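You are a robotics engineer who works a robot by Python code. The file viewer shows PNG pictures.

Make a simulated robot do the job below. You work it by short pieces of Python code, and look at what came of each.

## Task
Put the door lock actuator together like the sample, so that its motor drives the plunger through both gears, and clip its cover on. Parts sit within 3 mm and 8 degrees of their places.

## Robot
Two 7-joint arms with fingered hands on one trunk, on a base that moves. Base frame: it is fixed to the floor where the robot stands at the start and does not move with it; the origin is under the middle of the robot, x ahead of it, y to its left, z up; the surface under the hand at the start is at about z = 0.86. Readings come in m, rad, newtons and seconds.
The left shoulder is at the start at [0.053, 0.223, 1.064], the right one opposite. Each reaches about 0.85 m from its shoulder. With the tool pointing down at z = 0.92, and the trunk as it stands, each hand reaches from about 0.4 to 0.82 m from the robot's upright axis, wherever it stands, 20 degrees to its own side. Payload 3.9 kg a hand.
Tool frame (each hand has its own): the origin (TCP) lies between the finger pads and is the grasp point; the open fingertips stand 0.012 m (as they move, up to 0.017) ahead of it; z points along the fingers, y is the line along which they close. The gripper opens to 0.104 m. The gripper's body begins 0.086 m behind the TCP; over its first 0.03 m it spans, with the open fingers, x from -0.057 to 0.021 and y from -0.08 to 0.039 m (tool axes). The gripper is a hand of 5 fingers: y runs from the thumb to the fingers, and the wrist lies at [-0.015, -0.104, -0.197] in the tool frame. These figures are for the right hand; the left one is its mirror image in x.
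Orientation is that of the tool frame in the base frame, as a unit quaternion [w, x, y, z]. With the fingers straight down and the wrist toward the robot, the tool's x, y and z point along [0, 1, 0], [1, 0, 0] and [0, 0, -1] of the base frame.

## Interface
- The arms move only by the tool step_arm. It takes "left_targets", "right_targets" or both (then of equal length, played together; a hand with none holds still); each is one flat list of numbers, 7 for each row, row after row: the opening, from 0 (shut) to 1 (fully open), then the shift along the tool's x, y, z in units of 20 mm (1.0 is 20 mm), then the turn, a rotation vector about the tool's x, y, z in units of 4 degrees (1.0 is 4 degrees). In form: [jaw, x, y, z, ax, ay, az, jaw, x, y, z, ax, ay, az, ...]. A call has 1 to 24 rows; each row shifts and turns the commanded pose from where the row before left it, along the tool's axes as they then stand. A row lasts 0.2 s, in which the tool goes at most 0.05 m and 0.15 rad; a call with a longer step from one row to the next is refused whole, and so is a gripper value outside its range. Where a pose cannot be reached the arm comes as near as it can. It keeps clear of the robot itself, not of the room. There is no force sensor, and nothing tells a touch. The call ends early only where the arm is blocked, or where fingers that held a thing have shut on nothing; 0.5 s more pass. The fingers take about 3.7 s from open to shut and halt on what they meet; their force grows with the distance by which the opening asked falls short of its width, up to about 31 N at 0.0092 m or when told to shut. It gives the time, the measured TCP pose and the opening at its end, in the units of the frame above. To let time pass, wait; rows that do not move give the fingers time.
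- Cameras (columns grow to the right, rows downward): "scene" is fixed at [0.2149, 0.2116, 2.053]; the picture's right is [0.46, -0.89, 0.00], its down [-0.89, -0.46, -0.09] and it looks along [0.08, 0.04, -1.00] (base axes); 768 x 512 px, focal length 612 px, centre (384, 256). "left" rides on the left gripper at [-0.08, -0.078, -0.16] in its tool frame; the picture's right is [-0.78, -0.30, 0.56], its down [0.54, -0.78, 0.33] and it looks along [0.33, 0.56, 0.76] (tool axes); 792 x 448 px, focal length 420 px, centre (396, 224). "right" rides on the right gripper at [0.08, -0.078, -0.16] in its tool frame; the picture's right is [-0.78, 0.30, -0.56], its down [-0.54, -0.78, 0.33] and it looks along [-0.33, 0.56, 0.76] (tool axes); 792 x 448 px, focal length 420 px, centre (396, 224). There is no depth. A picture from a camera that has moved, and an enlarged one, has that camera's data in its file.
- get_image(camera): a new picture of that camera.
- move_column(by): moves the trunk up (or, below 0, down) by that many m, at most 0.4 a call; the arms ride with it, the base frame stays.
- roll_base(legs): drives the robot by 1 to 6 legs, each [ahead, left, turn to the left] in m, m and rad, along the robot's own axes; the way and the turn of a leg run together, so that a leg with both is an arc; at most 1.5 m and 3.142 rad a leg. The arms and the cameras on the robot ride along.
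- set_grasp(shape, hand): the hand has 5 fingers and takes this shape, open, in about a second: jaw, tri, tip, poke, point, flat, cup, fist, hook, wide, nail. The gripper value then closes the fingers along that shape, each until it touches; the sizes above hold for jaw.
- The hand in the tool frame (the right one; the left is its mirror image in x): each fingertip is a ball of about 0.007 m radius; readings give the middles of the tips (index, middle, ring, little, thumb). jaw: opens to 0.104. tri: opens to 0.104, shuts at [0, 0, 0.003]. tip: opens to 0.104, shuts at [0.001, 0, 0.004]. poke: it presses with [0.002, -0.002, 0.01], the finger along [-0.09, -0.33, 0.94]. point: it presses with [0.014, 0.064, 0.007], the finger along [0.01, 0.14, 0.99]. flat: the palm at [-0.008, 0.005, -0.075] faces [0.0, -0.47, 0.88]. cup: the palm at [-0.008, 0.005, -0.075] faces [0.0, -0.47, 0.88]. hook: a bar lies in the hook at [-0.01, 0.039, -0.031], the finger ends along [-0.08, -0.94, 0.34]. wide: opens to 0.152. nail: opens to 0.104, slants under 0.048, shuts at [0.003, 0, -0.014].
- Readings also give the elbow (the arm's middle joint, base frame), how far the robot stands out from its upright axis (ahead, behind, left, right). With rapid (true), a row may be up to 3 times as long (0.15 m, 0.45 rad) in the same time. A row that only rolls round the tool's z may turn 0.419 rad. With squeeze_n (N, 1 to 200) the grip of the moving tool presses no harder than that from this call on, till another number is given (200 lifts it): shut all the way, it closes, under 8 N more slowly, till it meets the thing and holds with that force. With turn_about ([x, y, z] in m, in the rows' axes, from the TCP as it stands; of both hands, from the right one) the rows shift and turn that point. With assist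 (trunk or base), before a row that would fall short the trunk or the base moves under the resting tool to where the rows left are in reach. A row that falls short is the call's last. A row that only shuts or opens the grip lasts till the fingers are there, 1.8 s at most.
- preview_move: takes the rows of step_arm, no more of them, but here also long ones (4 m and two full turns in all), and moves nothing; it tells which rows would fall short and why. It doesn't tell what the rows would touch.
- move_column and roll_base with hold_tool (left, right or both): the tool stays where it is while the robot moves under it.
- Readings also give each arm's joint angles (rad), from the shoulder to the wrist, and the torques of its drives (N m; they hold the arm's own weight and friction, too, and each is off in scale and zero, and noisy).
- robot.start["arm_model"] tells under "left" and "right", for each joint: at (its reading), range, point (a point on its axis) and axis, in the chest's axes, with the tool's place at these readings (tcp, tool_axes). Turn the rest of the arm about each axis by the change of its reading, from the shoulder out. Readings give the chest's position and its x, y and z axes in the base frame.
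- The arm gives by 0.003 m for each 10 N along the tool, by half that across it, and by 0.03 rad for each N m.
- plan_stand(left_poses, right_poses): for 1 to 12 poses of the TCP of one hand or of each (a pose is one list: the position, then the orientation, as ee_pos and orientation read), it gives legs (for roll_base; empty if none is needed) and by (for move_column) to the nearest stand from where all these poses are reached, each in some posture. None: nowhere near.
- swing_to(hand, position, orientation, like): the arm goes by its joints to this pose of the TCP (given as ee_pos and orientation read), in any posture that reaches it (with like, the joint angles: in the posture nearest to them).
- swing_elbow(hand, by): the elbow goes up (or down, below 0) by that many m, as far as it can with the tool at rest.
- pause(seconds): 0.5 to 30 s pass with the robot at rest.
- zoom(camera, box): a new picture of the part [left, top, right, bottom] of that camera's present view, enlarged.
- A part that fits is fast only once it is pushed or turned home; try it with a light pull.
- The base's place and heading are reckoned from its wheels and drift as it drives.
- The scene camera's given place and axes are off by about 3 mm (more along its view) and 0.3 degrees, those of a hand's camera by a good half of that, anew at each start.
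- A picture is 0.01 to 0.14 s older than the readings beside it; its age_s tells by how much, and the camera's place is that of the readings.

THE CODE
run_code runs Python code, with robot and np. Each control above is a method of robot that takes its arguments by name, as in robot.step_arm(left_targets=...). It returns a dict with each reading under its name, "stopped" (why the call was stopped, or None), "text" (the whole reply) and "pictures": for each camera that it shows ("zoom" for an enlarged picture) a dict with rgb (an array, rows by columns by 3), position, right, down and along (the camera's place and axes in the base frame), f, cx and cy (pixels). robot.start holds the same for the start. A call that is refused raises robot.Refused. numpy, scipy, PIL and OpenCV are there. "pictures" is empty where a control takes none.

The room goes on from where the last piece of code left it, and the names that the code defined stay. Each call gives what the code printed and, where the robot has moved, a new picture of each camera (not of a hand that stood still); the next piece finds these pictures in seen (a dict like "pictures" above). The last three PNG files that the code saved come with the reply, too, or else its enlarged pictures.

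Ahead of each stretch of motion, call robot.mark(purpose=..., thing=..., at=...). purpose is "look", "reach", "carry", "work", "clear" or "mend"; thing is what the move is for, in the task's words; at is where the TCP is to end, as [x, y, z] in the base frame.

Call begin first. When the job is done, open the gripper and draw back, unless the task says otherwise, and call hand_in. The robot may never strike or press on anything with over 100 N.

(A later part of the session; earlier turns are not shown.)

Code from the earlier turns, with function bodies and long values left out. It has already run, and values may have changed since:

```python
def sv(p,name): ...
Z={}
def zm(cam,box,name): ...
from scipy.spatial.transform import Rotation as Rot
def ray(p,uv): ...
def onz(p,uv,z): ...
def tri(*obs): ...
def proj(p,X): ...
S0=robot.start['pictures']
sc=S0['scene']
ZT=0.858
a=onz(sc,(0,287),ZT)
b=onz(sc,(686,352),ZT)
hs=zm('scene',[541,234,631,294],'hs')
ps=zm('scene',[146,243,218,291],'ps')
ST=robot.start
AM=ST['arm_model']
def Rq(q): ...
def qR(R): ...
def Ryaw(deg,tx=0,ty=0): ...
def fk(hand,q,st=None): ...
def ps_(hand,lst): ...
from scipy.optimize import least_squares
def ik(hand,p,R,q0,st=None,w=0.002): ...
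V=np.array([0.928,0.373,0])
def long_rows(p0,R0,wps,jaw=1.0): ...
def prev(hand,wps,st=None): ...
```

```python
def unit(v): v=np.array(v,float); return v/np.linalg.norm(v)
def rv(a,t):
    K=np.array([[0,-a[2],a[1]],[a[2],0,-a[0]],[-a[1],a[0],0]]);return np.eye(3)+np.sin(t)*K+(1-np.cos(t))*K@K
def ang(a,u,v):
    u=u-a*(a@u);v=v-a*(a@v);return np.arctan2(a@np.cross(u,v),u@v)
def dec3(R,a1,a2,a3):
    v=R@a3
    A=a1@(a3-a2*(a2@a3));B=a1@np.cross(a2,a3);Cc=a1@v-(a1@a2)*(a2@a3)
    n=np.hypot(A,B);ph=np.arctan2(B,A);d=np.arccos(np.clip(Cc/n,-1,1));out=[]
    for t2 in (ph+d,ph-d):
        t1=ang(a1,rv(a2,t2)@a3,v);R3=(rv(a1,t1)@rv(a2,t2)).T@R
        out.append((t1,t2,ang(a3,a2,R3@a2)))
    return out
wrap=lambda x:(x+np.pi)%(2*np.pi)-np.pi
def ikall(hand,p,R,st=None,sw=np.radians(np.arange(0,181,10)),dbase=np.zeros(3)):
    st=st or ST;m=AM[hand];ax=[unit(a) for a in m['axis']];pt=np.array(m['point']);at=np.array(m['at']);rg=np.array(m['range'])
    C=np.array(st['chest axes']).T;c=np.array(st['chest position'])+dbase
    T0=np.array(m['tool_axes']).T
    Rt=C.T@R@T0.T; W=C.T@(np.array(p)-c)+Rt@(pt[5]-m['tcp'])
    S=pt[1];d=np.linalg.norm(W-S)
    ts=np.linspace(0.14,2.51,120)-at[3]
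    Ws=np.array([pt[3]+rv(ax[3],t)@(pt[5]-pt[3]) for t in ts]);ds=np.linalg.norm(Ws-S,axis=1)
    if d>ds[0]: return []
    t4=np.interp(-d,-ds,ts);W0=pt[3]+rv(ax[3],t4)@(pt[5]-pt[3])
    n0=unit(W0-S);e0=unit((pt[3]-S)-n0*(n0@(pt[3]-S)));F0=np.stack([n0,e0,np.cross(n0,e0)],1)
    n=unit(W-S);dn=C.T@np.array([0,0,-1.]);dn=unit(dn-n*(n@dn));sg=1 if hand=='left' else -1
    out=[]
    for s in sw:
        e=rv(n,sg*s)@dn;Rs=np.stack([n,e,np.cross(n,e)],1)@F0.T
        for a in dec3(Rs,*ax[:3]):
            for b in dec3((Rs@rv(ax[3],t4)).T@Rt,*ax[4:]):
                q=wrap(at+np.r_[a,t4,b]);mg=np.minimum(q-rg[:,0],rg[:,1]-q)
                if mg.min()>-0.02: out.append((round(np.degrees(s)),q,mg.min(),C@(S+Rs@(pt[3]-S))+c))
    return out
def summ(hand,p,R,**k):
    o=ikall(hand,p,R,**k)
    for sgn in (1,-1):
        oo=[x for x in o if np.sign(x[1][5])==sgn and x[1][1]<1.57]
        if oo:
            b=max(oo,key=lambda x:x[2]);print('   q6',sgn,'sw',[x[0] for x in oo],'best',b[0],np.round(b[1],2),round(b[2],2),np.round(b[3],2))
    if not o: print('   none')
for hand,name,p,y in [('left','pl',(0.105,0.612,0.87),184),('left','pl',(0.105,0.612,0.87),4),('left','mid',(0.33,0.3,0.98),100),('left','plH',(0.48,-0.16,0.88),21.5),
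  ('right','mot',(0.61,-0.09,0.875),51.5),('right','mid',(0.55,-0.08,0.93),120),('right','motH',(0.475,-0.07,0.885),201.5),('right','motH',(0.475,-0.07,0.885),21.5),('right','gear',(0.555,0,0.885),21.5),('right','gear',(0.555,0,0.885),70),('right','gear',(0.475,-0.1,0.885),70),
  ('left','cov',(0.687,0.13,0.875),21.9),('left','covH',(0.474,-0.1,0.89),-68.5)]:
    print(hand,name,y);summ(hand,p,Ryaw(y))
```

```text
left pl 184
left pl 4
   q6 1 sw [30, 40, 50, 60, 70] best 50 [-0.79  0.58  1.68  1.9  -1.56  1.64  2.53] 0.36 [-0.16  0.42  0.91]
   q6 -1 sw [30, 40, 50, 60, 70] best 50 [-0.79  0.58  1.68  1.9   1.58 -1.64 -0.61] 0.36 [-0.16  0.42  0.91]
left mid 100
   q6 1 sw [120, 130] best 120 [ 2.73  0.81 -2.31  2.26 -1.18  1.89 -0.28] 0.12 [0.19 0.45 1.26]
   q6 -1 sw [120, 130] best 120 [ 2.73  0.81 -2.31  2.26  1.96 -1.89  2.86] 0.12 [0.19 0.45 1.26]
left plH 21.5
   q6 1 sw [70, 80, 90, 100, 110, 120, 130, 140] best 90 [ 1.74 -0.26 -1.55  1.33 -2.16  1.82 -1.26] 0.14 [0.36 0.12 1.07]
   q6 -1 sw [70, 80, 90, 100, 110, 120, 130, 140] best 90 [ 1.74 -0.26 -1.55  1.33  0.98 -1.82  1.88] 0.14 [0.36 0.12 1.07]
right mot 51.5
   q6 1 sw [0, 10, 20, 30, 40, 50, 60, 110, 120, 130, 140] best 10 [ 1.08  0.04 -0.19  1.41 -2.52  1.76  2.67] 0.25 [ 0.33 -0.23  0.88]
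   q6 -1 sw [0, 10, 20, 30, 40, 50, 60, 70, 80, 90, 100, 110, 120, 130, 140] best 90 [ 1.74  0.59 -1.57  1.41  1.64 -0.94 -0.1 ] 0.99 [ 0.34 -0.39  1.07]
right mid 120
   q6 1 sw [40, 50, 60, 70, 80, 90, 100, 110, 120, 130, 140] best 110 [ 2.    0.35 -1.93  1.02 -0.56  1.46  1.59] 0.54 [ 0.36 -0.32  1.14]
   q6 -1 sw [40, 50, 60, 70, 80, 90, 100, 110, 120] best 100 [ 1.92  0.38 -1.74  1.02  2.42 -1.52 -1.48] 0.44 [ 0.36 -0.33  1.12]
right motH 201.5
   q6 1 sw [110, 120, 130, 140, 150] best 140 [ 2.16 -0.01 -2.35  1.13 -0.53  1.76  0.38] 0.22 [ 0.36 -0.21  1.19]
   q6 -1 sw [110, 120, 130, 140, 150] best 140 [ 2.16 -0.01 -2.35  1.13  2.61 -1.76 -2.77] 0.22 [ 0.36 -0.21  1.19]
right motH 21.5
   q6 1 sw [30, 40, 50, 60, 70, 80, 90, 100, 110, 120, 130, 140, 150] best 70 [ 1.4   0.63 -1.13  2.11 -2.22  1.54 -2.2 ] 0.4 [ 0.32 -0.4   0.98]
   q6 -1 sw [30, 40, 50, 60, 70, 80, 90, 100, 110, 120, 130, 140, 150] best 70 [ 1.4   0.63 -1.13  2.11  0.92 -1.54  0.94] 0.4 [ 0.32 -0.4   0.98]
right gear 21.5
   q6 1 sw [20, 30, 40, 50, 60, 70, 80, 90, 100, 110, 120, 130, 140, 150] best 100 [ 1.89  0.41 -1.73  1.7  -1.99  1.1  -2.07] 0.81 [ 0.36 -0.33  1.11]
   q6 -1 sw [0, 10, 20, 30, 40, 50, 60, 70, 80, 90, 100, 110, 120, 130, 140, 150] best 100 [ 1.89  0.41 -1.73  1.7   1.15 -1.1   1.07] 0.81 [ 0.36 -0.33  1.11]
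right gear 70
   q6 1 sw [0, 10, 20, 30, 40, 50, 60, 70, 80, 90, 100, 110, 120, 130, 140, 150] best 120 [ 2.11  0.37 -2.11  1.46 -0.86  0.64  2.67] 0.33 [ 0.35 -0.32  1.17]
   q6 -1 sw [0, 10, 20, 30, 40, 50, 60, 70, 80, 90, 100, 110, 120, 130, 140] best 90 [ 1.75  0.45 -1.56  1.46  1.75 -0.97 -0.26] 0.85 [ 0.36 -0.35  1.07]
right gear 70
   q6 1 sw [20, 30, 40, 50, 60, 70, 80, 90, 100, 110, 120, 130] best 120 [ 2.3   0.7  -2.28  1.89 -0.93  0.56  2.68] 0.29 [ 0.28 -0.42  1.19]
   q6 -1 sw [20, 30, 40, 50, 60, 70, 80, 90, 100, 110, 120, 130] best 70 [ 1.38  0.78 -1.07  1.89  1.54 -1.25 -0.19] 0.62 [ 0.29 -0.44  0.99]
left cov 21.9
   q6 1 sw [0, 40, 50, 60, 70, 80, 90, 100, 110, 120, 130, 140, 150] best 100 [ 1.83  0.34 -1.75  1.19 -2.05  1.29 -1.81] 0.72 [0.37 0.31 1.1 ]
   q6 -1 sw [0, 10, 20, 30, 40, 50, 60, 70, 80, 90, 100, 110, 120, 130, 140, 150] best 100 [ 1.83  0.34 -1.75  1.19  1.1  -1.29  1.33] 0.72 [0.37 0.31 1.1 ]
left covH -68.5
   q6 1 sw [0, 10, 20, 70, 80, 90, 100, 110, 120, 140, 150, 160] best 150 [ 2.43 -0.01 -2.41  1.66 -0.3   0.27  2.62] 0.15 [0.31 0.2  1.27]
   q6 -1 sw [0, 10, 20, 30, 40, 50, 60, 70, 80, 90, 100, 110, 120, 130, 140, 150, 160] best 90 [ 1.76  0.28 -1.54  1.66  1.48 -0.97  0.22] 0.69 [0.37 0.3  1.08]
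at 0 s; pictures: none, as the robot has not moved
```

```python
for ty in (-35,-25,-15,15):
    print('ty',ty,Ryaw(184,0,ty)[:,2])
    for name,p,y in [('pl',(0.105,0.612,0.87),184),('plup',(0.105,0.612,0.96),184),('mid',(0.33,0.35,1.0),110),('plH',(0.48,-0.16,0.88),21.5)]:
        print(' ',name);summ('left',p,Ryaw(y,0,ty))
for tx,ty in ((0,-20),(0,20),(10,0),(-10,0)):
    print('tx,ty',tx,ty,Ryaw(201.5,tx,ty)[:,1],Ryaw(201.5,tx,ty)[:,2])
    for name,p,y in [('mot',(0.61,-0.09,0.875),51.5),('mid',(0.55,-0.08,0.93),120),('motHup',(0.475,-0.07,0.92),201.5),('motH',(0.475,-0.07,0.885),201.5)]:
        print(' ',name);summ('right',p,Ryaw(y,tx,ty))
```

```text
ty -35 [-0.04    0.5722 -0.8192]
  pl
   q6 1 sw [180] best 180 [ 2.91  0.55  2.23  2.21 -1.37  0.88  0.51] 0.06 [0.17 0.41 1.31]
   q6 -1 sw [180] best 180 [ 2.91  0.55  2.23  2.21  1.77 -0.88 -2.64] 0.06 [0.17 0.41 1.31]
  plup
  mid
   q6 1 sw [120] best 120 [ 2.91  0.89 -2.42  2.51 -1.52  1.9   0.2 ] 0.0 [0.15 0.47 1.26]
   q6 -1 sw [120] best 120 [ 2.91  0.89 -2.42  2.51  1.62 -1.9  -2.94] 0.0 [0.15 0.47 1.26]
  plH
   q6 1 sw [10, 60, 70, 80, 90, 100, 110, 120, 130, 140, 150, 160] best 100 [ 1.81  0.03 -1.74  1.82 -2.4   1.4  -0.61] 0.43 [0.38 0.21 1.09]
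   q6 -1 sw [10, 20, 30, 40, 50, 60, 70, 80, 90, 100, 110, 120, 130, 140, 150] best 90 [ 1.67  0.05 -1.62  1.82  0.65 -1.49  2.42] 0.45 [0.38 0.22 1.05]
ty -25 [-0.0295  0.4216 -0.9063]
  pl
   q6 1 sw [180] best 180 [ 2.95  0.55  2.17  2.13 -1.15  0.85  0.14] 0.01 [0.15 0.41 1.32]
   q6 -1 sw [180] best 180 [ 2.95  0.55  2.17  2.13  1.99 -0.85 -3.  ] 0.0 [0.15 0.41 1.32]
  plup
  mid
   q6 1 sw [120] best 120 [ 2.98  0.9  -2.48  2.47 -1.4   1.87  0.05] -0.01 [0.13 0.47 1.26]
  plH
   q6 1 sw [50, 60, 70, 80, 90, 100, 110, 120, 130, 140, 150, 160] best 90 [ 1.7  -0.03 -1.59  1.71 -2.35  1.58 -0.88] 0.37 [0.38 0.19 1.06]
   q6 -1 sw [20, 30, 40, 50, 60, 70, 80, 90, 100, 110, 120, 130, 140, 150, 160] best 90 [ 1.7  -0.03 -1.59  1.71  0.79 -1.58  2.27] 0.37 [0.38 0.19 1.06]
ty -15 [-0.0181  0.2582 -0.9659]
  pl
   q6 1 sw [180] best 180 [ 2.98  0.56  2.11  2.02 -0.93  0.89 -0.21] -0.01 [0.14 0.41 1.32]
   q6 -1 sw [180] best 180 [ 2.98  0.56  2.11  2.02  2.21 -0.89  2.94] -0.01 [0.14 0.41 1.32]
  plup
  mid
   q6 1 sw [120] best 120 [ 2.97  0.89 -2.51  2.35 -1.3   1.87 -0.12] -0.01 [0.14 0.47 1.26]
   q6 -1 sw [120] best 120 [ 2.97  0.89 -2.51  2.35  1.84 -1.87  3.02] -0.02 [0.14 0.47 1.26]
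  plH
   q6 1 sw [50, 60, 70, 80, 90, 100, 110, 120, 130, 140, 150, 160] best 90 [ 1.73 -0.12 -1.57  1.58 -2.25  1.68 -1.03] 0.29 [0.38 0.17 1.06]
   q6 -1 sw [30, 40, 50, 60, 70, 80, 90, 100, 110, 120, 130, 140, 150, 160] best 90 [ 1.73 -0.12 -1.57  1.58  0.89 -1.68  2.11] 0.29 [0.38 0.17 1.06]
ty 15 [ 0.0181 -0.2582 -0.9659]
  pl
   q6 1 sw [180] best 180 [ 2.97  0.73  2.04  1.64 -0.51  1.26 -0.95] 0.0 [0.14 0.45 1.28]
   q6 -1 sw [180] best 180 [ 2.97  0.73  2.04  1.64  2.63 -1.26  2.19] 0.0 [0.14 0.45 1.28]
  plup
  mid
   q6 1 sw [120] best 120 [ 2.79  0.84 -2.5   2.   -1.07  2.02 -0.55] -0.01 [0.18 0.46 1.25]
   q6 -1 sw [120] best 120 [ 2.79  0.84 -2.5   2.    2.07 -2.02  2.59] -0.01 [0.18 0.46 1.25]
  plH
   none
tx,ty 0 -20 [-0.9304 -0.3665  0.    ] [-0.1254  0.3182 -0.9397]
  mot
   q6 1 sw [10, 20, 30, 40, 50, 90, 100, 110, 120, 130, 140] best 130 [ 2.24  0.41 -2.33  1.64 -1.72  0.48 -2.75] 0.24 [ 0.32 -0.34  1.2 ]
   q6 -1 sw [0, 10, 20, 30, 40, 50, 60, 70, 80, 90, 100, 110, 120, 130, 140] best 80 [ 1.58  0.58 -1.36  1.64  1.05 -1.1   0.1 ] 0.87 [ 0.33 -0.39  1.03]
  mid
   q6 1 sw [20, 30, 40, 50, 60, 70, 80, 90, 100, 110, 120, 130, 140] best 90 [ 1.83  0.62 -1.56  1.4  -0.92  1.21  1.63] 0.8 [ 0.33 -0.4   1.09]
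   q6 -1 sw [20, 30, 40, 50, 60, 70, 80, 90, 100, 110, 120] best 80 [ 1.7   0.61 -1.35  1.4   2.07 -1.3  -1.44] 0.7 [ 0.33 -0.39  1.06]
  motHup
   q6 1 sw [100, 110, 120, 130, 140, 150] best 140 [ 2.19  0.1  -2.39  1.09 -0.31  1.8   0.11] 0.18 [ 0.35 -0.24  1.2 ]
   q6 -1 sw [100, 110, 120, 130] best 120 [ 2.06  0.2  -2.07  1.09  2.59 -1.88 -2.85] 0.13 [ 0.36 -0.27  1.16]
  motH
   q6 1 sw [90, 100, 110, 120, 130, 140, 150] best 130 [ 2.08  0.16 -2.25  1.1  -0.46  1.77  0.19] 0.23 [ 0.36 -0.26  1.16]
   q6 -1 sw [90, 100, 110, 120, 130] best 120 [ 2.    0.2  -2.08  1.1   2.55 -1.82 -2.87] 0.13 [ 0.37 -0.27  1.14]
tx,ty 0 20 [-0.9304 -0.3665  0.    ] [ 0.1254 -0.3182 -0.9397]
  mot
   q6 1 sw [0, 10, 20, 30, 40, 50, 60, 70, 80, 90, 100, 110, 120, 130, 140] best 120 [ 1.99  0.45 -2.16  1.11 -0.45  0.86  2.54] 0.4 [ 0.35 -0.35  1.13]
   q6 -1 sw [0, 10, 20, 30, 40, 50, 60, 70, 80, 90, 100, 110, 120] best 80 [ 1.6   0.52 -1.37  1.11  1.94 -1.14 -0.3 ] 0.87 [ 0.34 -0.37  1.03]
  mid
   q6 1 sw [100, 110, 120, 130, 140] best 140 [ 1.9  -0.06 -2.42  0.29 -0.11  1.98  1.52] 0.03 [ 0.38 -0.19  1.11]
   q6 -1 sw [100, 110, 120, 130] best 120 [ 1.86 -0.03 -2.08  0.29  2.7  -1.99 -1.56] 0.01 [ 0.38 -0.2   1.1 ]
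  motHup
   q6 1 sw [130, 140, 150, 160] best 150 [ 2.24 -0.18 -2.43  1.09 -0.58  1.87  0.54] 0.14 [ 0.34 -0.15  1.21]
   q6 -1 sw [130, 140, 150, 160] best 150 [ 2.24 -0.18 -2.43  1.09  2.56 -1.87 -2.6 ] 0.14 [ 0.34 -0.15  1.21]
  motH
   q6 1 sw [120, 130, 140, 150] best 140 [ 2.12 -0.13 -2.31  1.1  -0.72  1.87  0.63] 0.14 [ 0.35 -0.17  1.18]
   q6 -1 sw [120, 130, 140, 150] best 140 [ 2.12 -0.13 -2.31  1.1   2.42 -1.87 -2.51] 0.14 [ 0.35 -0.17  1.18]
tx,ty 10 0 [-0.9163 -0.3609 -0.1736] [ 0.1616  0.0636 -0.9848]
  mot
   q6 1 sw [0, 10, 20, 30, 40, 50, 60, 70, 100, 110, 120, 130, 140] best 20 [ 1.2   0.08 -0.36  1.27 -2.47  1.8   2.74] 0.2 [ 0.35 -0.24  0.92]
   q6 -1 sw [0, 10, 20, 30, 40, 50, 60, 70, 80, 90, 100, 110, 120, 130, 140] best 90 [ 1.76  0.47 -1.56  1.27  1.65 -1.14 -0.12] 0.87 [ 0.35 -0.35  1.08]
  mid
   q6 1 sw [50, 60, 70, 80, 90, 100, 110, 120, 130, 140, 150] best 110 [ 2.04  0.33 -1.91  1.1  -0.73  1.43  1.7 ] 0.57 [ 0.35 -0.31  1.15]
   q6 -1 sw [50, 60, 70, 80, 90, 100, 110, 120, 130] best 100 [ 1.95  0.36 -1.73  1.1   2.26 -1.5  -1.37] 0.51 [ 0.36 -0.32  1.13]
  motHup
   q6 1 sw [90, 100, 110, 120, 130, 140, 150] best 130 [ 2.23  0.14 -2.17  1.32 -0.68  1.67  0.52] 0.34 [ 0.34 -0.25  1.21]
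   q6 -1 sw [90, 100, 110, 120, 130, 140, 150] best 130 [ 2.23  0.14 -2.17  1.32  2.46 -1.67 -2.62] 0.33 [ 0.34 -0.25  1.21]
  motH
   q6 1 sw [90, 100, 110, 120, 130, 140, 150] best 130 [ 2.18  0.14 -2.19  1.34 -0.72  1.61  0.52] 0.37 [ 0.35 -0.25  1.2 ]
   q6 -1 sw [90, 100, 110, 120, 130, 140, 150] best 130 [ 2.18  0.14 -2.19  1.34  2.43 -1.61 -2.62] 0.37 [ 0.35 -0.25  1.2 ]
tx,ty -10 0 [-0.9163 -0.3609  0.1736] [-0.1616 -0.0636 -0.9848]
  mot
   q6 1 sw [0, 10, 20, 30, 40, 50, 60, 70, 100, 110, 120, 130, 140] best 10 [ 0.98  0.09 -0.15  1.52 -2.41  1.63  2.66] 0.34 [ 0.31 -0.25  0.86]
   q6 -1 sw [0, 10, 20, 30, 40, 50, 60, 70, 80, 90, 100, 110, 120, 130] best 70 [ 1.41  0.64 -1.13  1.52  1.39 -0.98 -0.12] 0.99 [ 0.32 -0.4   0.99]
  mid
   q6 1 sw [40, 50, 60, 70, 80, 90, 100, 110, 120, 130, 140] best 110 [ 1.95  0.36 -1.94  0.93 -0.4   1.52  1.49] 0.49 [ 0.36 -0.32  1.13]
   q6 -1 sw [40, 50, 60, 70, 80, 90, 100, 110] best 90 [ 1.79  0.39 -1.57  0.93  2.43 -1.6  -1.51] 0.4 [ 0.36 -0.33  1.09]
  motHup
   none
  motH
   q6 1 sw [140, 150] best 150 [ 2.09 -0.15 -2.52  0.89 -0.38  1.97  0.25] 0.04 [ 0.36 -0.16  1.16]
   q6 -1 sw [140, 150] best 150 [ 2.09 -0.15 -2.52  0.89  2.76 -1.97 -2.89] 0.04 [ 0.36 -0.16  1.16]
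at 0 s; pictures: none, as the robot has not moved
```

```python
def summ(hand,p,R,**k):
    o=ikall(hand,p,R,**k)
    oo=[x for x in o if x[1][5]<0]
    for b2 in (0,1):
        o2=[x for x in oo if (x[1][1]>1.57)==b2]
        if o2:
            b=max(o2,key=lambda x:x[2]);print('   q2>90' if b2 else '   ','sw',[x[0] for x in o2],'best',b[0],np.round(b[1],2),round(b[2],2),np.round(b[3],2))
    if not oo: print('   none')
def stand(x=0,y=0,h=0,dz=0):
    Rz=rv(np.array([0,0,1.]),np.radians(h))
    return {'chest axes':(Rz@np.array(ST['chest axes']).T).T,'chest position':Rz@np.array(ST['chest position'])+[x,y,dz]}
for ty in (0,15,30):
    print('ty',ty,Ryaw(4,0,ty)[:,2])
    for name,p,y in [('pl',(0.105,0.612,0.87),4),('plup',(0.105,0.612,0.96),4),('mid0',(0.25,0.5,0.98),-25),('mid',(0.38,0.3,0.98),-70),('mid',(0.45,0.05,0.96),-120),('plHup',(0.48,-0.16,0.92),-158.5),('plH',(0.48,-0.16,0.88),-158.5)]:
        print(' ',name,end='');summ('left',p,Ryaw(y,0,ty))
for h in (22,45):
  for y in (4,184):
    print('heading',h,y,end='');summ('left',(0.105,0.612,0.87),Ryaw(y),st=stand(h=h))
for s in [(0.075,-0.075,0),(0.04,-0.1,0),(0.075,-0.19,0),(0,0,-15),(0,0,-25)]:
  for y in (21.5,-158.5):
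    print('stand',s,y,end='');summ('left',(0.48,-0.16,0.88),Ryaw(y),st=stand(*s))
```

```text
ty 0 [ 0.  0. -1.]
  pl    sw [30, 40, 50, 60, 70] best 50 [-0.79  0.58  1.68  1.9   1.58 -1.64 -0.61] 0.36 [-0.16  0.42  0.91]
   q2>90 sw [30, 40, 50, 60, 130, 160, 170, 180] best 180 [ 0.25  2.49 -1.74  1.9  -2.23 -0.87 -2.34] 0.08 [0.02 0.44 1.31]
  plup    sw [30, 40, 50, 60] best 50 [-0.96  0.71  1.92  1.85  1.74 -1.72 -0.49] 0.19 [-0.16  0.45  0.96]
   q2>90 sw [30, 40, 50, 60, 70, 80] best 40 [ 2.35  2.39 -1.22  1.85  1.64 -1.87 -0.47] 0.14 [-0.13  0.46  0.94]
  mid0    sw [40, 50, 60] best 50 [-0.71  1.06  1.62  2.02  1.85 -1.74 -0.38] 0.27 [-0.06  0.52  0.97]
   q2>90 sw [40, 50, 60, 70, 80, 90, 100, 110, 120] best 70 [ 1.88  2.14 -1.25  2.02  2.01 -1.45 -0.49] 0.43 [-0.11  0.51  1.04]
  mid    sw [40, 50, 60, 70, 80, 90] best 70 [ 1.25  1.38 -0.65  2.01  2.05 -1.47 -0.55] 0.51 [0.12 0.54 1.04]
   q2>90 sw [80, 90, 100, 110, 120] best 90 [-0.21  1.76  0.62  2.01  2.26 -1.22 -0.72] 0.51 [0.09 0.54 1.13]
  mid    sw [40, 50, 60, 70, 80, 90, 100, 110, 120] best 90 [ 1.89  0.54 -1.53  1.54  2.29 -1.4  -1.1 ] 0.58 [0.34 0.38 1.11]
  plHup   none
  plH   none
ty 15 [-0.0181  0.2582 -0.9659]
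  pl    sw [20, 30, 40, 50, 60, 70] best 50 [-0.78  0.48  1.68  2.1   1.42 -1.52 -0.67] 0.38 [-0.17  0.39  0.9 ]
   q2>90 sw [180] best 180 [ 0.24  2.57 -1.74  2.1  -1.88 -0.7  -2.83] -0.0 [0.02 0.42 1.33]
  plup    sw [30, 40, 50, 60] best 40 [-0.78  0.68  1.92  2.05  1.51 -1.77 -0.54] 0.23 [-0.15  0.44  0.92]
   q2>90 sw [30, 40, 50, 60] best 40 [ 2.36  2.46 -1.22  2.05  1.51 -1.77 -0.54] 0.1 [-0.15  0.44  0.92]
  mid0    sw [30, 40, 50, 60] best 50 [-0.76  0.99  1.69  2.2   1.71 -1.64 -0.44] 0.31 [-0.08  0.51  0.96]
   q2>90 sw [30, 40, 50, 60, 70, 80, 90, 100, 110, 120] best 50 [ 2.38  2.15 -1.45  2.2   1.71 -1.64 -0.44] 0.31 [-0.08  0.51  0.96]
  mid    sw [30, 40, 50, 60, 70] best 50 [ 0.73  1.15  0.08  2.19  1.75 -1.65 -0.5 ] 0.32 [0.14 0.52 0.96]
   q2>90 sw [80, 90, 100, 110, 120, 130] best 80 [ 0.06  1.61  0.48  2.19  1.99 -1.19 -0.65] 0.32 [0.07 0.55 1.08]
  mid    sw [30, 40, 50, 60, 70, 80, 90, 100, 110, 120] best 80 [ 1.74  0.67 -1.31  1.76  2.06 -1.28 -1.08] 0.72 [0.32 0.41 1.07]
   q2>90 sw [100, 110, 120] best 100 [-1.07  2.46  1.39  1.76  2.34 -1.06 -1.26] 0.08 [0.31 0.41 1.15]
  plHup    sw [20, 30, 40, 50, 60, 70, 80, 90, 100, 110, 120, 160] best 90 [ 1.8  -0.18 -1.53  0.76  2.29 -1.58 -1.88] 0.22 [0.37 0.14 1.09]
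  plH    sw [20, 30, 40, 50, 60, 70, 80, 90, 100, 110, 120] best 90 [ 1.74 -0.17 -1.56  0.78  2.27 -1.53 -1.91] 0.23 [0.37 0.15 1.07]
ty 30 [-0.0349  0.4988 -0.866 ]
  pl    sw [10, 20, 30, 40, 50, 60, 70] best 30 [-0.42  0.39  1.69  2.28  1.1  -1.69 -0.88] 0.23 [-0.11  0.36  0.81]
  plup    sw [20, 30, 40, 50, 60] best 40 [-0.74  0.58  1.9   2.25  1.35 -1.67 -0.63] 0.27 [-0.16  0.42  0.9 ]
   q2>90 sw [20, 30, 40] best 30 [ 2.57  2.51 -1.25  2.25  1.28 -1.83 -0.68] 0.06 [-0.12  0.43  0.88]
  mid0    sw [30, 40, 50, 60] best 30 [-0.26  0.9   1.48  2.39  1.45 -1.87 -0.54] 0.13 [-0.02  0.49  0.89]
   q2>90 sw [30, 40, 50, 60, 70, 80, 90, 100] best 40 [ 2.62  2.23 -1.54  2.39  1.5  -1.71 -0.52] 0.13 [-0.06  0.49  0.92]
  mid    sw [20, 30, 40, 50, 60, 70] best 30 [ 0.66  0.86  0.33  2.37  1.5  -1.86 -0.59] 0.14 [0.17 0.48 0.89]
   q2>90 sw [80, 90, 100, 110, 120, 130] best 80 [ 1.61  1.68 -1.06  2.37  1.78 -1.03 -0.65] 0.14 [0.04 0.55 1.07]
  mid    sw [20, 30, 40, 50, 60, 70, 80, 90, 100, 110, 120] best 60 [ 1.36  0.67 -0.86  1.96  1.73 -1.35 -1.06] 0.55 [0.31 0.41 0.98]
   q2>90 sw [100, 110, 120] best 110 [-0.86  2.38  1.11  1.96  2.43 -0.69 -1.48] 0.19 [0.27 0.44 1.19]
  plHup    sw [10, 20, 30, 40, 50, 60, 70, 80, 90, 100, 110, 120, 150, 160] best 90 [ 1.78  0.03 -1.54  1.08  2.35 -1.29 -1.98] 0.43 [0.38 0.21 1.08]
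  plH    sw [0, 10, 20, 30, 40, 50, 60, 70, 80, 90, 100, 110, 120, 150] best 90 [ 1.71  0.03 -1.58  1.09  2.32 -1.25 -2.02] 0.43 [0.38 0.21 1.06]
heading 22 4    sw [20, 30, 40, 50, 60, 70, 80, 180] best 60 [-0.55  1.04  1.12  1.92  1.56 -1.43 -0.42] 0.58 [-0.23  0.46  0.94]
   q2>90 sw [50, 60, 70, 80, 90, 100, 110, 120, 130, 160, 170, 180] best 90 [ 1.7   2.01 -1.55  1.92  1.87 -0.99 -0.49] 0.56 [-0.26  0.46  1.07]
heading 22 184   q2>90 sw [130, 140, 150, 160] best 150 [-0.37  2.38 -0.18  1.68  2.18 -1.46  2.85] 0.15 [0.   0.49 1.26]
heading 45 4    sw [10, 20, 30, 40, 50, 60, 70, 80, 90, 100, 110] best 80 [ 1.27  1.29 -1.01  1.72  1.69 -1.1  -0.37] 0.79 [-0.27  0.49  1.03]
   q2>90 sw [100, 110, 120, 130, 160] best 120 [-0.51  2.06  0.35  1.72  2.34 -0.61 -0.67] 0.51 [-0.24  0.48  1.18]
heading 45 184    sw [110, 120, 130] best 130 [ 2.18  0.56 -2.42  1.3   1.99 -1.79  2.89] 0.12 [-0.05  0.49  1.18]
   q2>90 sw [110, 120, 130] best 120 [-1.05  2.52  0.91  1.3   1.86 -1.89  2.93] 0.05 [-0.06  0.51  1.15]
stand (0.075, -0.075, 0) 21.5    sw [90, 100, 110, 120, 130, 140, 150, 160] best 120 [ 2.14 -0.11 -1.85  1.83  1.4  -1.58  2.29] 0.29 [0.43 0.09 1.19]
stand (0.075, -0.075, 0) -158.5    sw [50, 60, 70, 80, 90, 100, 110, 120, 130] best 100 [ 1.84  0.03 -1.71  1.24  2.37 -1.5  -1.62] 0.43 [0.45 0.14 1.1 ]
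stand (0.04, -0.1, 0) 21.5    sw [90, 100, 110, 120, 130, 140, 150, 160, 170] best 120 [ 2.13 -0.02 -1.9   1.82  1.36 -1.53  2.2 ] 0.38 [0.39 0.1  1.19]
stand (0.04, -0.1, 0) -158.5    sw [50, 60, 70, 80, 90, 100, 110, 120, 130] best 100 [ 1.83  0.05 -1.71  1.13  2.37 -1.59 -1.72] 0.42 [0.42 0.12 1.1 ]
stand (0.075, -0.19, 0) 21.5    sw [90, 100, 110, 120, 130, 140, 150, 160, 170, 180] best 120 [ 2.2   0.22 -1.94  2.17  1.32 -1.52  2.3 ] 0.35 [0.42 0.09 1.2 ]
stand (0.075, -0.19, 0) -158.5    sw [60, 70, 80, 90, 100, 110, 120, 130] best 100 [ 1.87  0.36 -1.73  1.52  2.36 -1.52 -1.68] 0.48 [0.44 0.13 1.11]
stand (0, 0, -15) 21.5    sw [90, 100, 110, 120, 130, 140, 150, 160, 170] best 120 [ 2.09 -0.01 -1.95  1.59  1.41 -1.57  2.19] 0.39 [0.4  0.1  1.18]
stand (0, 0, -15) -158.5    sw [40, 50, 60, 70, 80, 90, 100, 110, 120, 130] best 100 [ 1.82  0.08 -1.73  0.92  2.38 -1.59 -1.69] 0.42 [0.43 0.12 1.09]
stand (0, 0, -25) 21.5    sw [90, 100, 110, 120, 130, 140, 150, 160] best 130 [ 2.25  0.13 -2.14  1.75  1.54 -1.46  2.32] 0.43 [0.41 0.08 1.22]
stand (0, 0, -25) -158.5    sw [50, 60, 70, 80, 90, 100, 110, 120, 130] best 100 [ 1.85  0.38 -1.75  1.2   2.38 -1.48 -1.58] 0.49 [0.47 0.14 1.1 ]
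at 0 s; pictures: none, as the robot has not moved
```

```python
ZT=0.857
mr=Z['s0c'];ms=Z['mot_s']
for nm,p,uvs in [('right',mr,[(232,177),(264,258),(362,112),(397,196),(387,103),(421,182)]),('scene',ms,[(210,236),(243,304),(324,175),(361,250),(348,165),(383,237)])]:
    P=np.array([onz(p,uv,ZT+0.015) for uv in uvs]);print(nm,P)
    d=(P[0]+P[1]-P[4]-P[5])/2;print(np.degrees(np.arctan2(d[1],d[0])),np.linalg.norm(d),(P[0]+P[1]+P[4]+P[5])/4,np.linalg.norm(P[2]-P[3]))
print(onz(mr,(236,223),ZT+.0075),onz(mr,(92,290),ZT+.0075))
def handcam(hand,p,R):
    s=S0[hand];R0=Rq(ST[hand+'_orientation']);p0=np.array(ST[hand+'_ee_pos']);M=R@R0.T
    return dict(position=np.array(p)+M@(s['position']-p0),right=M@s['right'],down=M@s['down'],along=M@s['along'],f=420,cx=396,cy=224)
HC=np.array([onz(Z['hs'],uv,0.871) for uv in [(175,119),(637,167),(621,410),(155,364),(696,347)]]);print(HC)
for z in (0.93,0.96,1.0):
  for y in (51.5,):
    print(z,y,proj(handcam('right',(0.603,-0.088,z),Ryaw(y)),HC).round().tolist())
o=ikall('right',(0.603,-0.088,0.96),Ryaw(51.5));qg=[x for x in o if x[0]==100 and x[1][5]<0 and x[1][1]<1.5][0][1];print(qg)
q0=np.array(ST['right_joint angles'])
for t in np.linspace(0,1,11):
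    p,R,P=fk('right',q0+(qg-q0)*t);print(p,p@V,P[3],p+R@[0.08,-0.078,-0.16])
```

```text
right [[ 0.6031 -0.0812  0.872 ]
 [ 0.5943 -0.0919  0.872 ]
 [ 0.6208 -0.0941  0.872 ]
 [ 0.6113 -0.1059  0.872 ]
 [ 0.6238 -0.097   0.872 ]
 [ 0.615  -0.1083  0.872 ]]
142.11665303194556 0.02623518556780393 [ 0.609  -0.0946  0.872 ] 0.015043541357404648
scene [[ 0.6012 -0.0769  0.872 ]
 [ 0.5933 -0.0868  0.872 ]
 [ 0.6193 -0.0894  0.872 ]
 [ 0.6106 -0.1004  0.872 ]
 [ 0.6227 -0.0923  0.872 ]
 [ 0.6143 -0.1027  0.872 ]]
143.5941172329837 0.026434236349910177 [ 0.6079 -0.0897  0.872 ] 0.013992432482431266
[ 0.5985 -0.0863  0.8645] [ 0.5809 -0.0722  0.8645]
[[ 0.4773 -0.0406  0.871 ]
 [ 0.5156 -0.1387  0.871 ]
 [ 0.4641 -0.1592  0.871 ]
 [ 0.4251 -0.0609  0.871 ]
 [ 0.4848 -0.1682  0.871 ]]
0.93 51.5 [[27.0, 269.0], [164.0, 490.0], [-10.0, 631.0], [-188.0, 352.0], [74.0, 622.0]]
0.96 51.5 [[34.0, 285.0], [155.0, 480.0], [5.0, 599.0], [-148.0, 360.0], [76.0, 593.0]]
1.0 51.5 [[42.0, 302.0], [146.0, 470.0], [18.0, 568.0], [-109.0, 368.0], [78.0, 565.0]]
[ 2.024   0.5715 -1.7584  1.3993  1.8924 -0.9522 -0.1129]
[ 0.5924 -0.1046  1.1681] 0.510745292544606 [ 0.3257 -0.3257  1.2133] [ 0.5142 -0.0243  1.3279]
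[ 0.5675 -0.0173  1.1626] 0.5201914629702348 [ 0.327  -0.3316  1.2066] [ 0.5166 -0.02    1.351 ]
[0.5382 0.0499 1.1957] 0.5180753733308155 [ 0.3281 -0.3375  1.1998] [ 0.5361 -0.0367  1.3706]
[0.5298 0.0837 1.2549] 0.522872704109305 [ 0.3289 -0.3434  1.193 ] [ 0.5717 -0.069   1.369 ]
[0.5569 0.0809 1.313 ] 0.5470287591039826 [ 0.3294 -0.3492  1.1862] [ 0.6105 -0.1054  1.3351]
[0.6157 0.0487 1.3393] 0.5895382559072744 [ 0.3297 -0.3551  1.1793] [ 0.6342 -0.1336  1.2722]
[0.6844 0.0015 1.3141] 0.635663907003197 [ 0.3296 -0.3609  1.1724] [ 0.6296 -0.1456  1.1981]
[ 0.7333 -0.0446  1.2378] 0.6638900852987166 [ 0.3293 -0.3667  1.1656] [ 0.5973 -0.141   1.1364]
[ 0.7381 -0.0767  1.1314] 0.6563855170824658 [ 0.3287 -0.3725  1.1587] [ 0.5513 -0.126   1.1037]
[ 0.6909 -0.09    1.0282] 0.6075794642125635 [ 0.3279 -0.3782  1.1518] [ 0.5114 -0.1095  1.1023]
[ 0.6029 -0.0879  0.96  ] 0.5267416715958677 [ 0.3267 -0.3839  1.145 ] [ 0.4918 -0.0992  1.12  ]
at 0 s; pictures: none, as the robot has not moved
```

```python
def summ2(hand,p,R,sgn,**k):
    o=ikall(hand,p,R,**k)
    o2=[x for x in o if np.sign(x[1][5])==sgn and x[1][1]<1.57]
    if o2:
        b=max(o2,key=lambda x:x[2]);print('  sw',[x[0] for x in o2],'best',b[0],np.round(b[1],2),round(b[2],2),np.round(b[3],2))
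    else: print('   none')
for h in (22,30):
  for p,y,sg in [((0.605,-0.09,0.96),-128.5,1),((0.605,-0.09,0.875),-128.5,1),((0.55,-0.08,0.94),-50,1),((0.475,-0.07,0.885),21.5,1),((0.555,0,0.885),21.5,1),((0.47,-0.1,0.9),21.5,1),((0.475,-0.07,0.885),201.5,-1)]:
    print(h,p,y,end='');summ2('right',p,Ryaw(y),sg,st=stand(h=h))
for ty in (0,-15,-30):
  for y in (51.5,70,90):
    print(ty,y,[ (x[0],np.round(x[1][4:],2).tolist()) for x in ikall('right',(0.603,-0.088,0.9),Ryaw(y,0,ty)) if x[1][5]>0 and x[1][1]<1.5 and x[0]>=110])
```

```text
22 (0.605, -0.09, 0.96) -128.5  sw [130, 140] best 140 [ 2.29  0.35 -2.53  1.04 -0.85  1.95 -0.21] 0.04 [ 0.42 -0.18  1.22]
22 (0.605, -0.09, 0.875) -128.5  sw [120, 130, 140] best 130 [ 2.1   0.43 -2.36  1.1  -1.01  1.87 -0.1 ] 0.13 [ 0.45 -0.19  1.16]
22 (0.55, -0.08, 0.94) -50  sw [100, 110, 120, 130, 140] best 120 [ 2.43  0.68 -2.24  1.94 -1.6   1.67 -0.83] 0.32 [ 0.4  -0.29  1.23]
22 (0.475, -0.07, 0.885) 21.5  sw [40, 50, 60, 70, 80, 90, 100, 110] best 50 [ 0.76  0.84 -0.33  2.42 -2.32  1.9  -2.3 ] 0.09 [ 0.36 -0.36  0.89]
22 (0.555, 0, 0.885) 21.5  sw [20, 30, 40, 50, 60, 70, 80, 90, 100, 110, 120, 130] best 80 [ 1.53  0.95 -1.27  2.06 -2.18  1.45 -2.05] 0.45 [ 0.42 -0.35  1.03]
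22 (0.47, -0.1, 0.9) 21.5  sw [50, 60, 70, 80, 90, 100] best 50 [ 0.7   0.92 -0.18  2.46 -2.21  1.9  -2.33] 0.06 [ 0.34 -0.38  0.9 ]
22 (0.475, -0.07, 0.885) 201.5  sw [90, 100, 110, 120, 130] best 120 [ 2.21  0.65 -2.25  1.61  2.4  -1.71 -2.43] 0.3 [ 0.43 -0.27  1.18]
30 (0.605, -0.09, 0.96) -128.5  sw [130] best 130 [ 2.37  0.6  -2.49  1.24 -0.94  1.97 -0.09] 0.03 [ 0.44 -0.2   1.22]
30 (0.605, -0.09, 0.875) -128.5  sw [110, 120, 130] best 120 [ 2.13  0.71 -2.28  1.28 -1.12  1.91  0.02] 0.09 [ 0.47 -0.22  1.15]
30 (0.55, -0.08, 0.94) -50  sw [100, 110, 120] best 110 [ 2.44  0.93 -2.2   2.06 -1.68  1.83 -0.8 ] 0.18 [ 0.43 -0.3   1.19]
30 (0.475, -0.07, 0.885) 21.5  sw [50, 60, 70, 80, 90] best 50 [ 0.5   0.94 -0.01  2.51 -2.28  1.92 -2.29] 0.0 [ 0.36 -0.35  0.89]
30 (0.555, 0, 0.885) 21.5  sw [30, 40, 50, 60, 70, 80, 90, 100, 110] best 70 [ 1.14  1.07 -0.81  2.18 -2.24  1.6  -2.12] 0.33 [ 0.43 -0.34  0.98]
30 (0.47, -0.1, 0.9) 21.5  sw [50, 60, 70, 80] best 50 [ 0.4   1.01  0.19  2.51 -2.16  1.9  -2.34] 0.0 [ 0.35 -0.38  0.9 ]
30 (0.475, -0.07, 0.885) 201.5  sw [90, 100, 110, 120] best 110 [ 2.2   0.92 -2.18  1.74  2.3  -1.76 -2.3 ] 0.25 [ 0.45 -0.29  1.15]
0 51.5 [(110, [-1.18, 0.74, 3.0]), (120, [-0.98, 0.64, 2.91]), (130, [-0.74, 0.55, 2.77]), (140, [-0.44, 0.48, 2.57])]
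0 70 [(110, [-0.84, 0.88, 2.43]), (120, [-0.63, 0.81, 2.32]), (130, [-0.4, 0.75, 2.19]), (140, [-0.15, 0.72, 2.04])]
0 90 [(110, [-0.64, 1.14, 1.96]), (120, [-0.46, 1.09, 1.88]), (130, [-0.26, 1.06, 1.78]), (140, [-0.06, 1.05, 1.68])]
-15 51.5 [(110, [-1.66, 0.74, -2.96]), (120, [-1.55, 0.61, -2.95]), (130, [-1.42, 0.48, -2.97])]
-15 70 [(110, [-1.24, 0.68, 2.67]), (120, [-1.05, 0.57, 2.58]), (130, [-0.8, 0.47, 2.43]), (140, [-0.45, 0.39, 2.19])]
-15 90 [(110, [-0.82, 0.82, 2.01]), (120, [-0.6, 0.74, 1.88]), (130, [-0.36, 0.69, 1.73]), (140, [-0.09, 0.67, 1.55])]
-30 51.5 [(110, [-2.1, 0.87, -2.7]), (120, [-2.06, 0.74, -2.61]), (130, [-2.03, 0.62, -2.51]), (140, [-2.03, 0.49, -2.39])]
-30 70 []
-30 90 [(110, [-1.15, 0.54, 2.16]), (120, [-0.9, 0.43, 2.02]), (130, [-0.54, 0.34, 1.75]), (140, [-0.05, 0.3, 1.35])]
at 0 s; pictures: none, as the robot has not moved
```

```python
LOG=[]
def upd(r):
    global CUR
    CUR={k:v for k,v in r.items() if k!='pictures'};LOG.append(CUR);return r
CUR=ST
def show(hand):
    R=Rq(CUR[hand+'_orientation'])
    print('t',CUR['t'],'stopped',CUR['stopped'],hand,CUR[hand+'_ee_pos'],'yaw',round(np.degrees(np.arctan2(R[1,1],R[0,1])),2),'z',R[:,2],'w',CUR[hand+'_width'],'\n q',CUR[hand+'_joint angles'],'elbow',CUR[hand+'_elbow'],'\n tq',CUR[hand+'_joint torques'],'\n tips',CUR[hand+'_fingertips'],'chest',CUR['chest position'])
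hov=np.array([0.604,-0.091,0.95]);Rm=Ryaw(52.3,5)
o=ikall('right',hov,Rm);qg=[x for x in o if x[0]==110 and x[1][5]<0 and x[1][1]<1.5][0][1];print(qg)
robot.mark(purpose='reach',thing='motor',at=[0.604,-0.091,0.874])
try:
    r=upd(robot.swing_to(hand='right',position=hov.tolist(),orientation=qR(Rm),like=qg.tolist()));print(r['text'])
    r=upd(robot.set_grasp(shape='tri',hand='right'));show('right')
except robot.Refused as e: print('refused',e)
```

```text
[ 2.1195  0.4923 -1.9454  1.3256  2.0589 -0.9424 -0.1987]
t: 6.8
left_ee_pos: [0.5298, 0.3171, 1.1196]
left_orientation: [-0.001, 0.707, 0.707, -0.003]
left_width: 0.1037
left_shape: jaw
left_fingertips: [[-0.0062, 0.0578, 0.003], [0.0113, 0.0599, 0.0041], [0.0277, 0.0594, 0.0], [0.0431, 0.0579, -0.0189], [0.0003, -0.0586, 0.002]]
left_joint angles: [1.665, 0.785, -0.571, 1.63, 1.077, -2.011, 0.487]
left_joint torques: [13.77, -0.79, 3.94, 0.76, -0.35, 0.89, 0.03]
left_elbow: [0.2911, 0.4431, 1.0725]
right_ee_pos: [0.6041, -0.091, 0.9516]
right_orientation: [-0.013, 0.322, 0.946, -0.039]
right_width: 0.102
right_shape: jaw
right_fingertips: [[0.0057, 0.0581, 0.0028], [-0.011, 0.0585, 0.0042], [-0.0281, 0.0593, -0.0003], [-0.0426, 0.0575, -0.0192], [-0.0001, -0.0598, 0.0013]]
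right_joint angles: [2.056, 0.522, -1.838, 1.344, 1.957, -0.99, -0.161]
right_joint torques: [17.15, -0.47, 7.94, -3.09, 0.11, 0.71, -0.19]
right_elbow: [0.3321, -0.3674, 1.1553]
trunk travel left (down, up): [-0.187, 0.204]
robot x, y, heading: [-0.001, 0.001, 0.0]
stands out: [0.684, 0.418, 0.527, 0.445]
chest position: [0.015, 0.0007, 1.072]
chest axes: [[0.9888, -0.0001, -0.1491], [0.0, 1.0, -0.0007], [0.1491, 0.0007, 0.9888]]
t 7.7 stopped None right [0.6041, -0.091, 0.9514] yaw 52.4 z [-0.0497 -0.0654 -0.9966] w 0.0972 
 q [2.054, 0.522, -1.838, 1.344, 1.957, -0.99, -0.161] elbow [0.3321, -0.3674, 1.1553] 
 tq [17.64, -0.87, 7.93, -3.56, 0.02, 0.67, -0.12] 
 tips [[0.0089, 0.0584, 0.0029], [-0.0087, 0.0592, 0.0044], [-0.0245, -0.0073, -0.052], [-0.0365, -0.0091, -0.0567], [-0.0001, -0.0598, 0.0013]] chest [0.0151, 0.0007, 1.072]
at 8 s; pictures: scene, right
```

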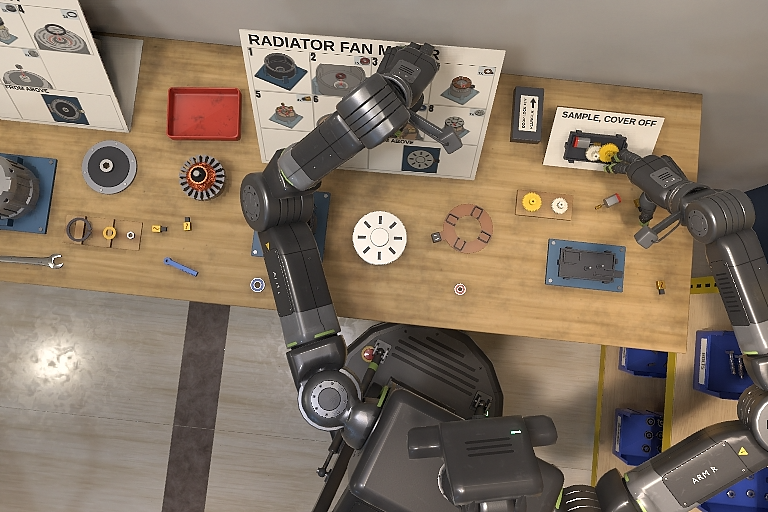

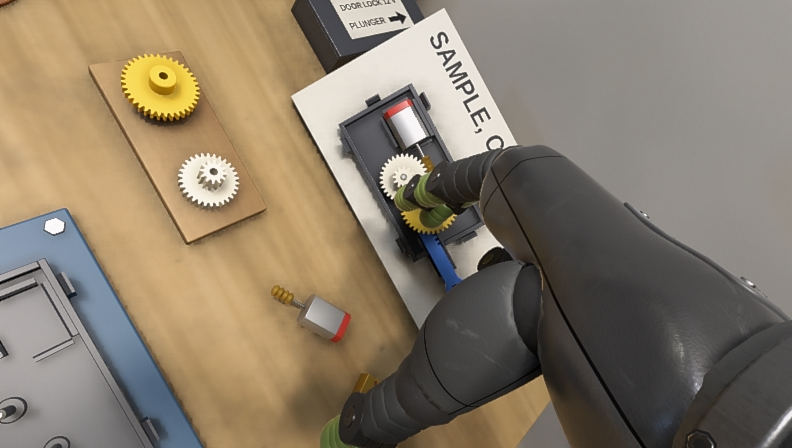

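```python
ST1=CUR
def zm(cam,box,name):
    r=robot.zoom(camera=cam,box=[int(round(b)) for b in box]); p=r['pictures']['zoom']; p['cam']=cam; p['st']=CUR; Z[name]=p; sv(p,name+'.png'); return p
zm('right',[245,275,377,350],'m1')
zm('right',[0,245,212,365],'h1')
zm('right',[0,345,182,448],'h1b');
```

```text
at 8 s; pictures: m1.png, h1.png, h1b.png
```

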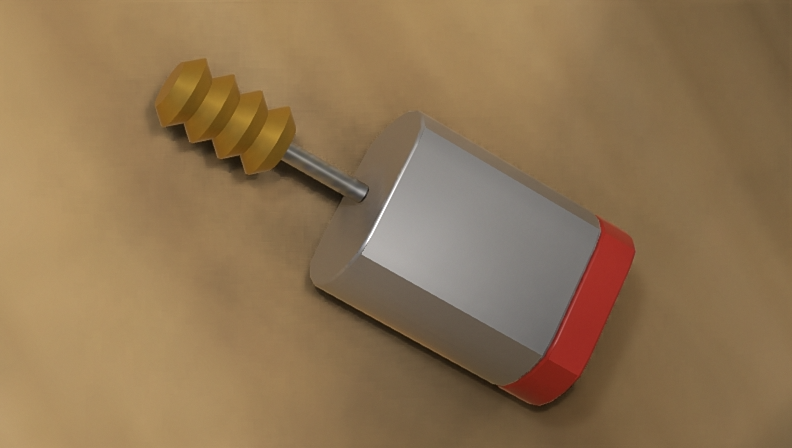

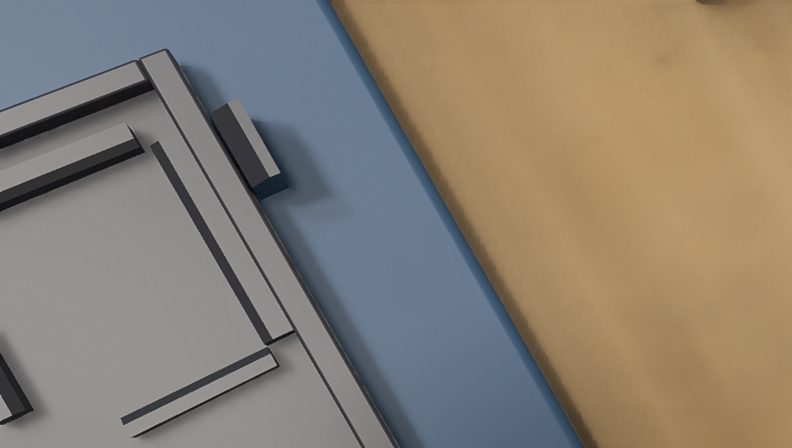

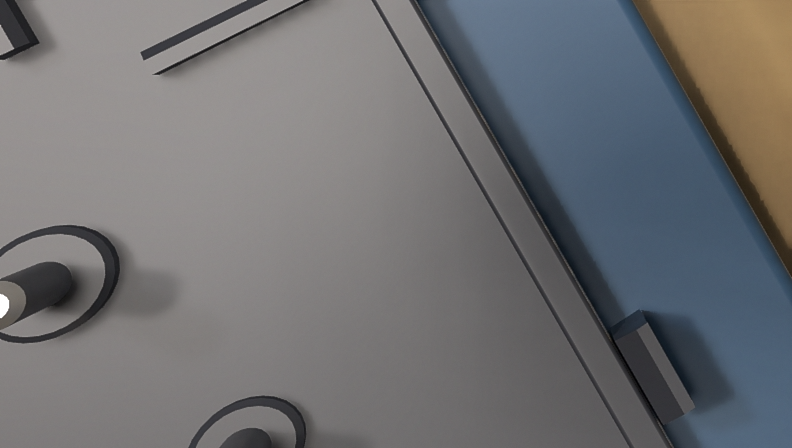

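```python
zm('right',[84,45,234,130],'y1')
zm('right',[135,148,311,248],'w1')
zm('right',[280,70,510,200],'s1');
```

```text
at 8 s; pictures: y1.png, w1.png, s1.png
```

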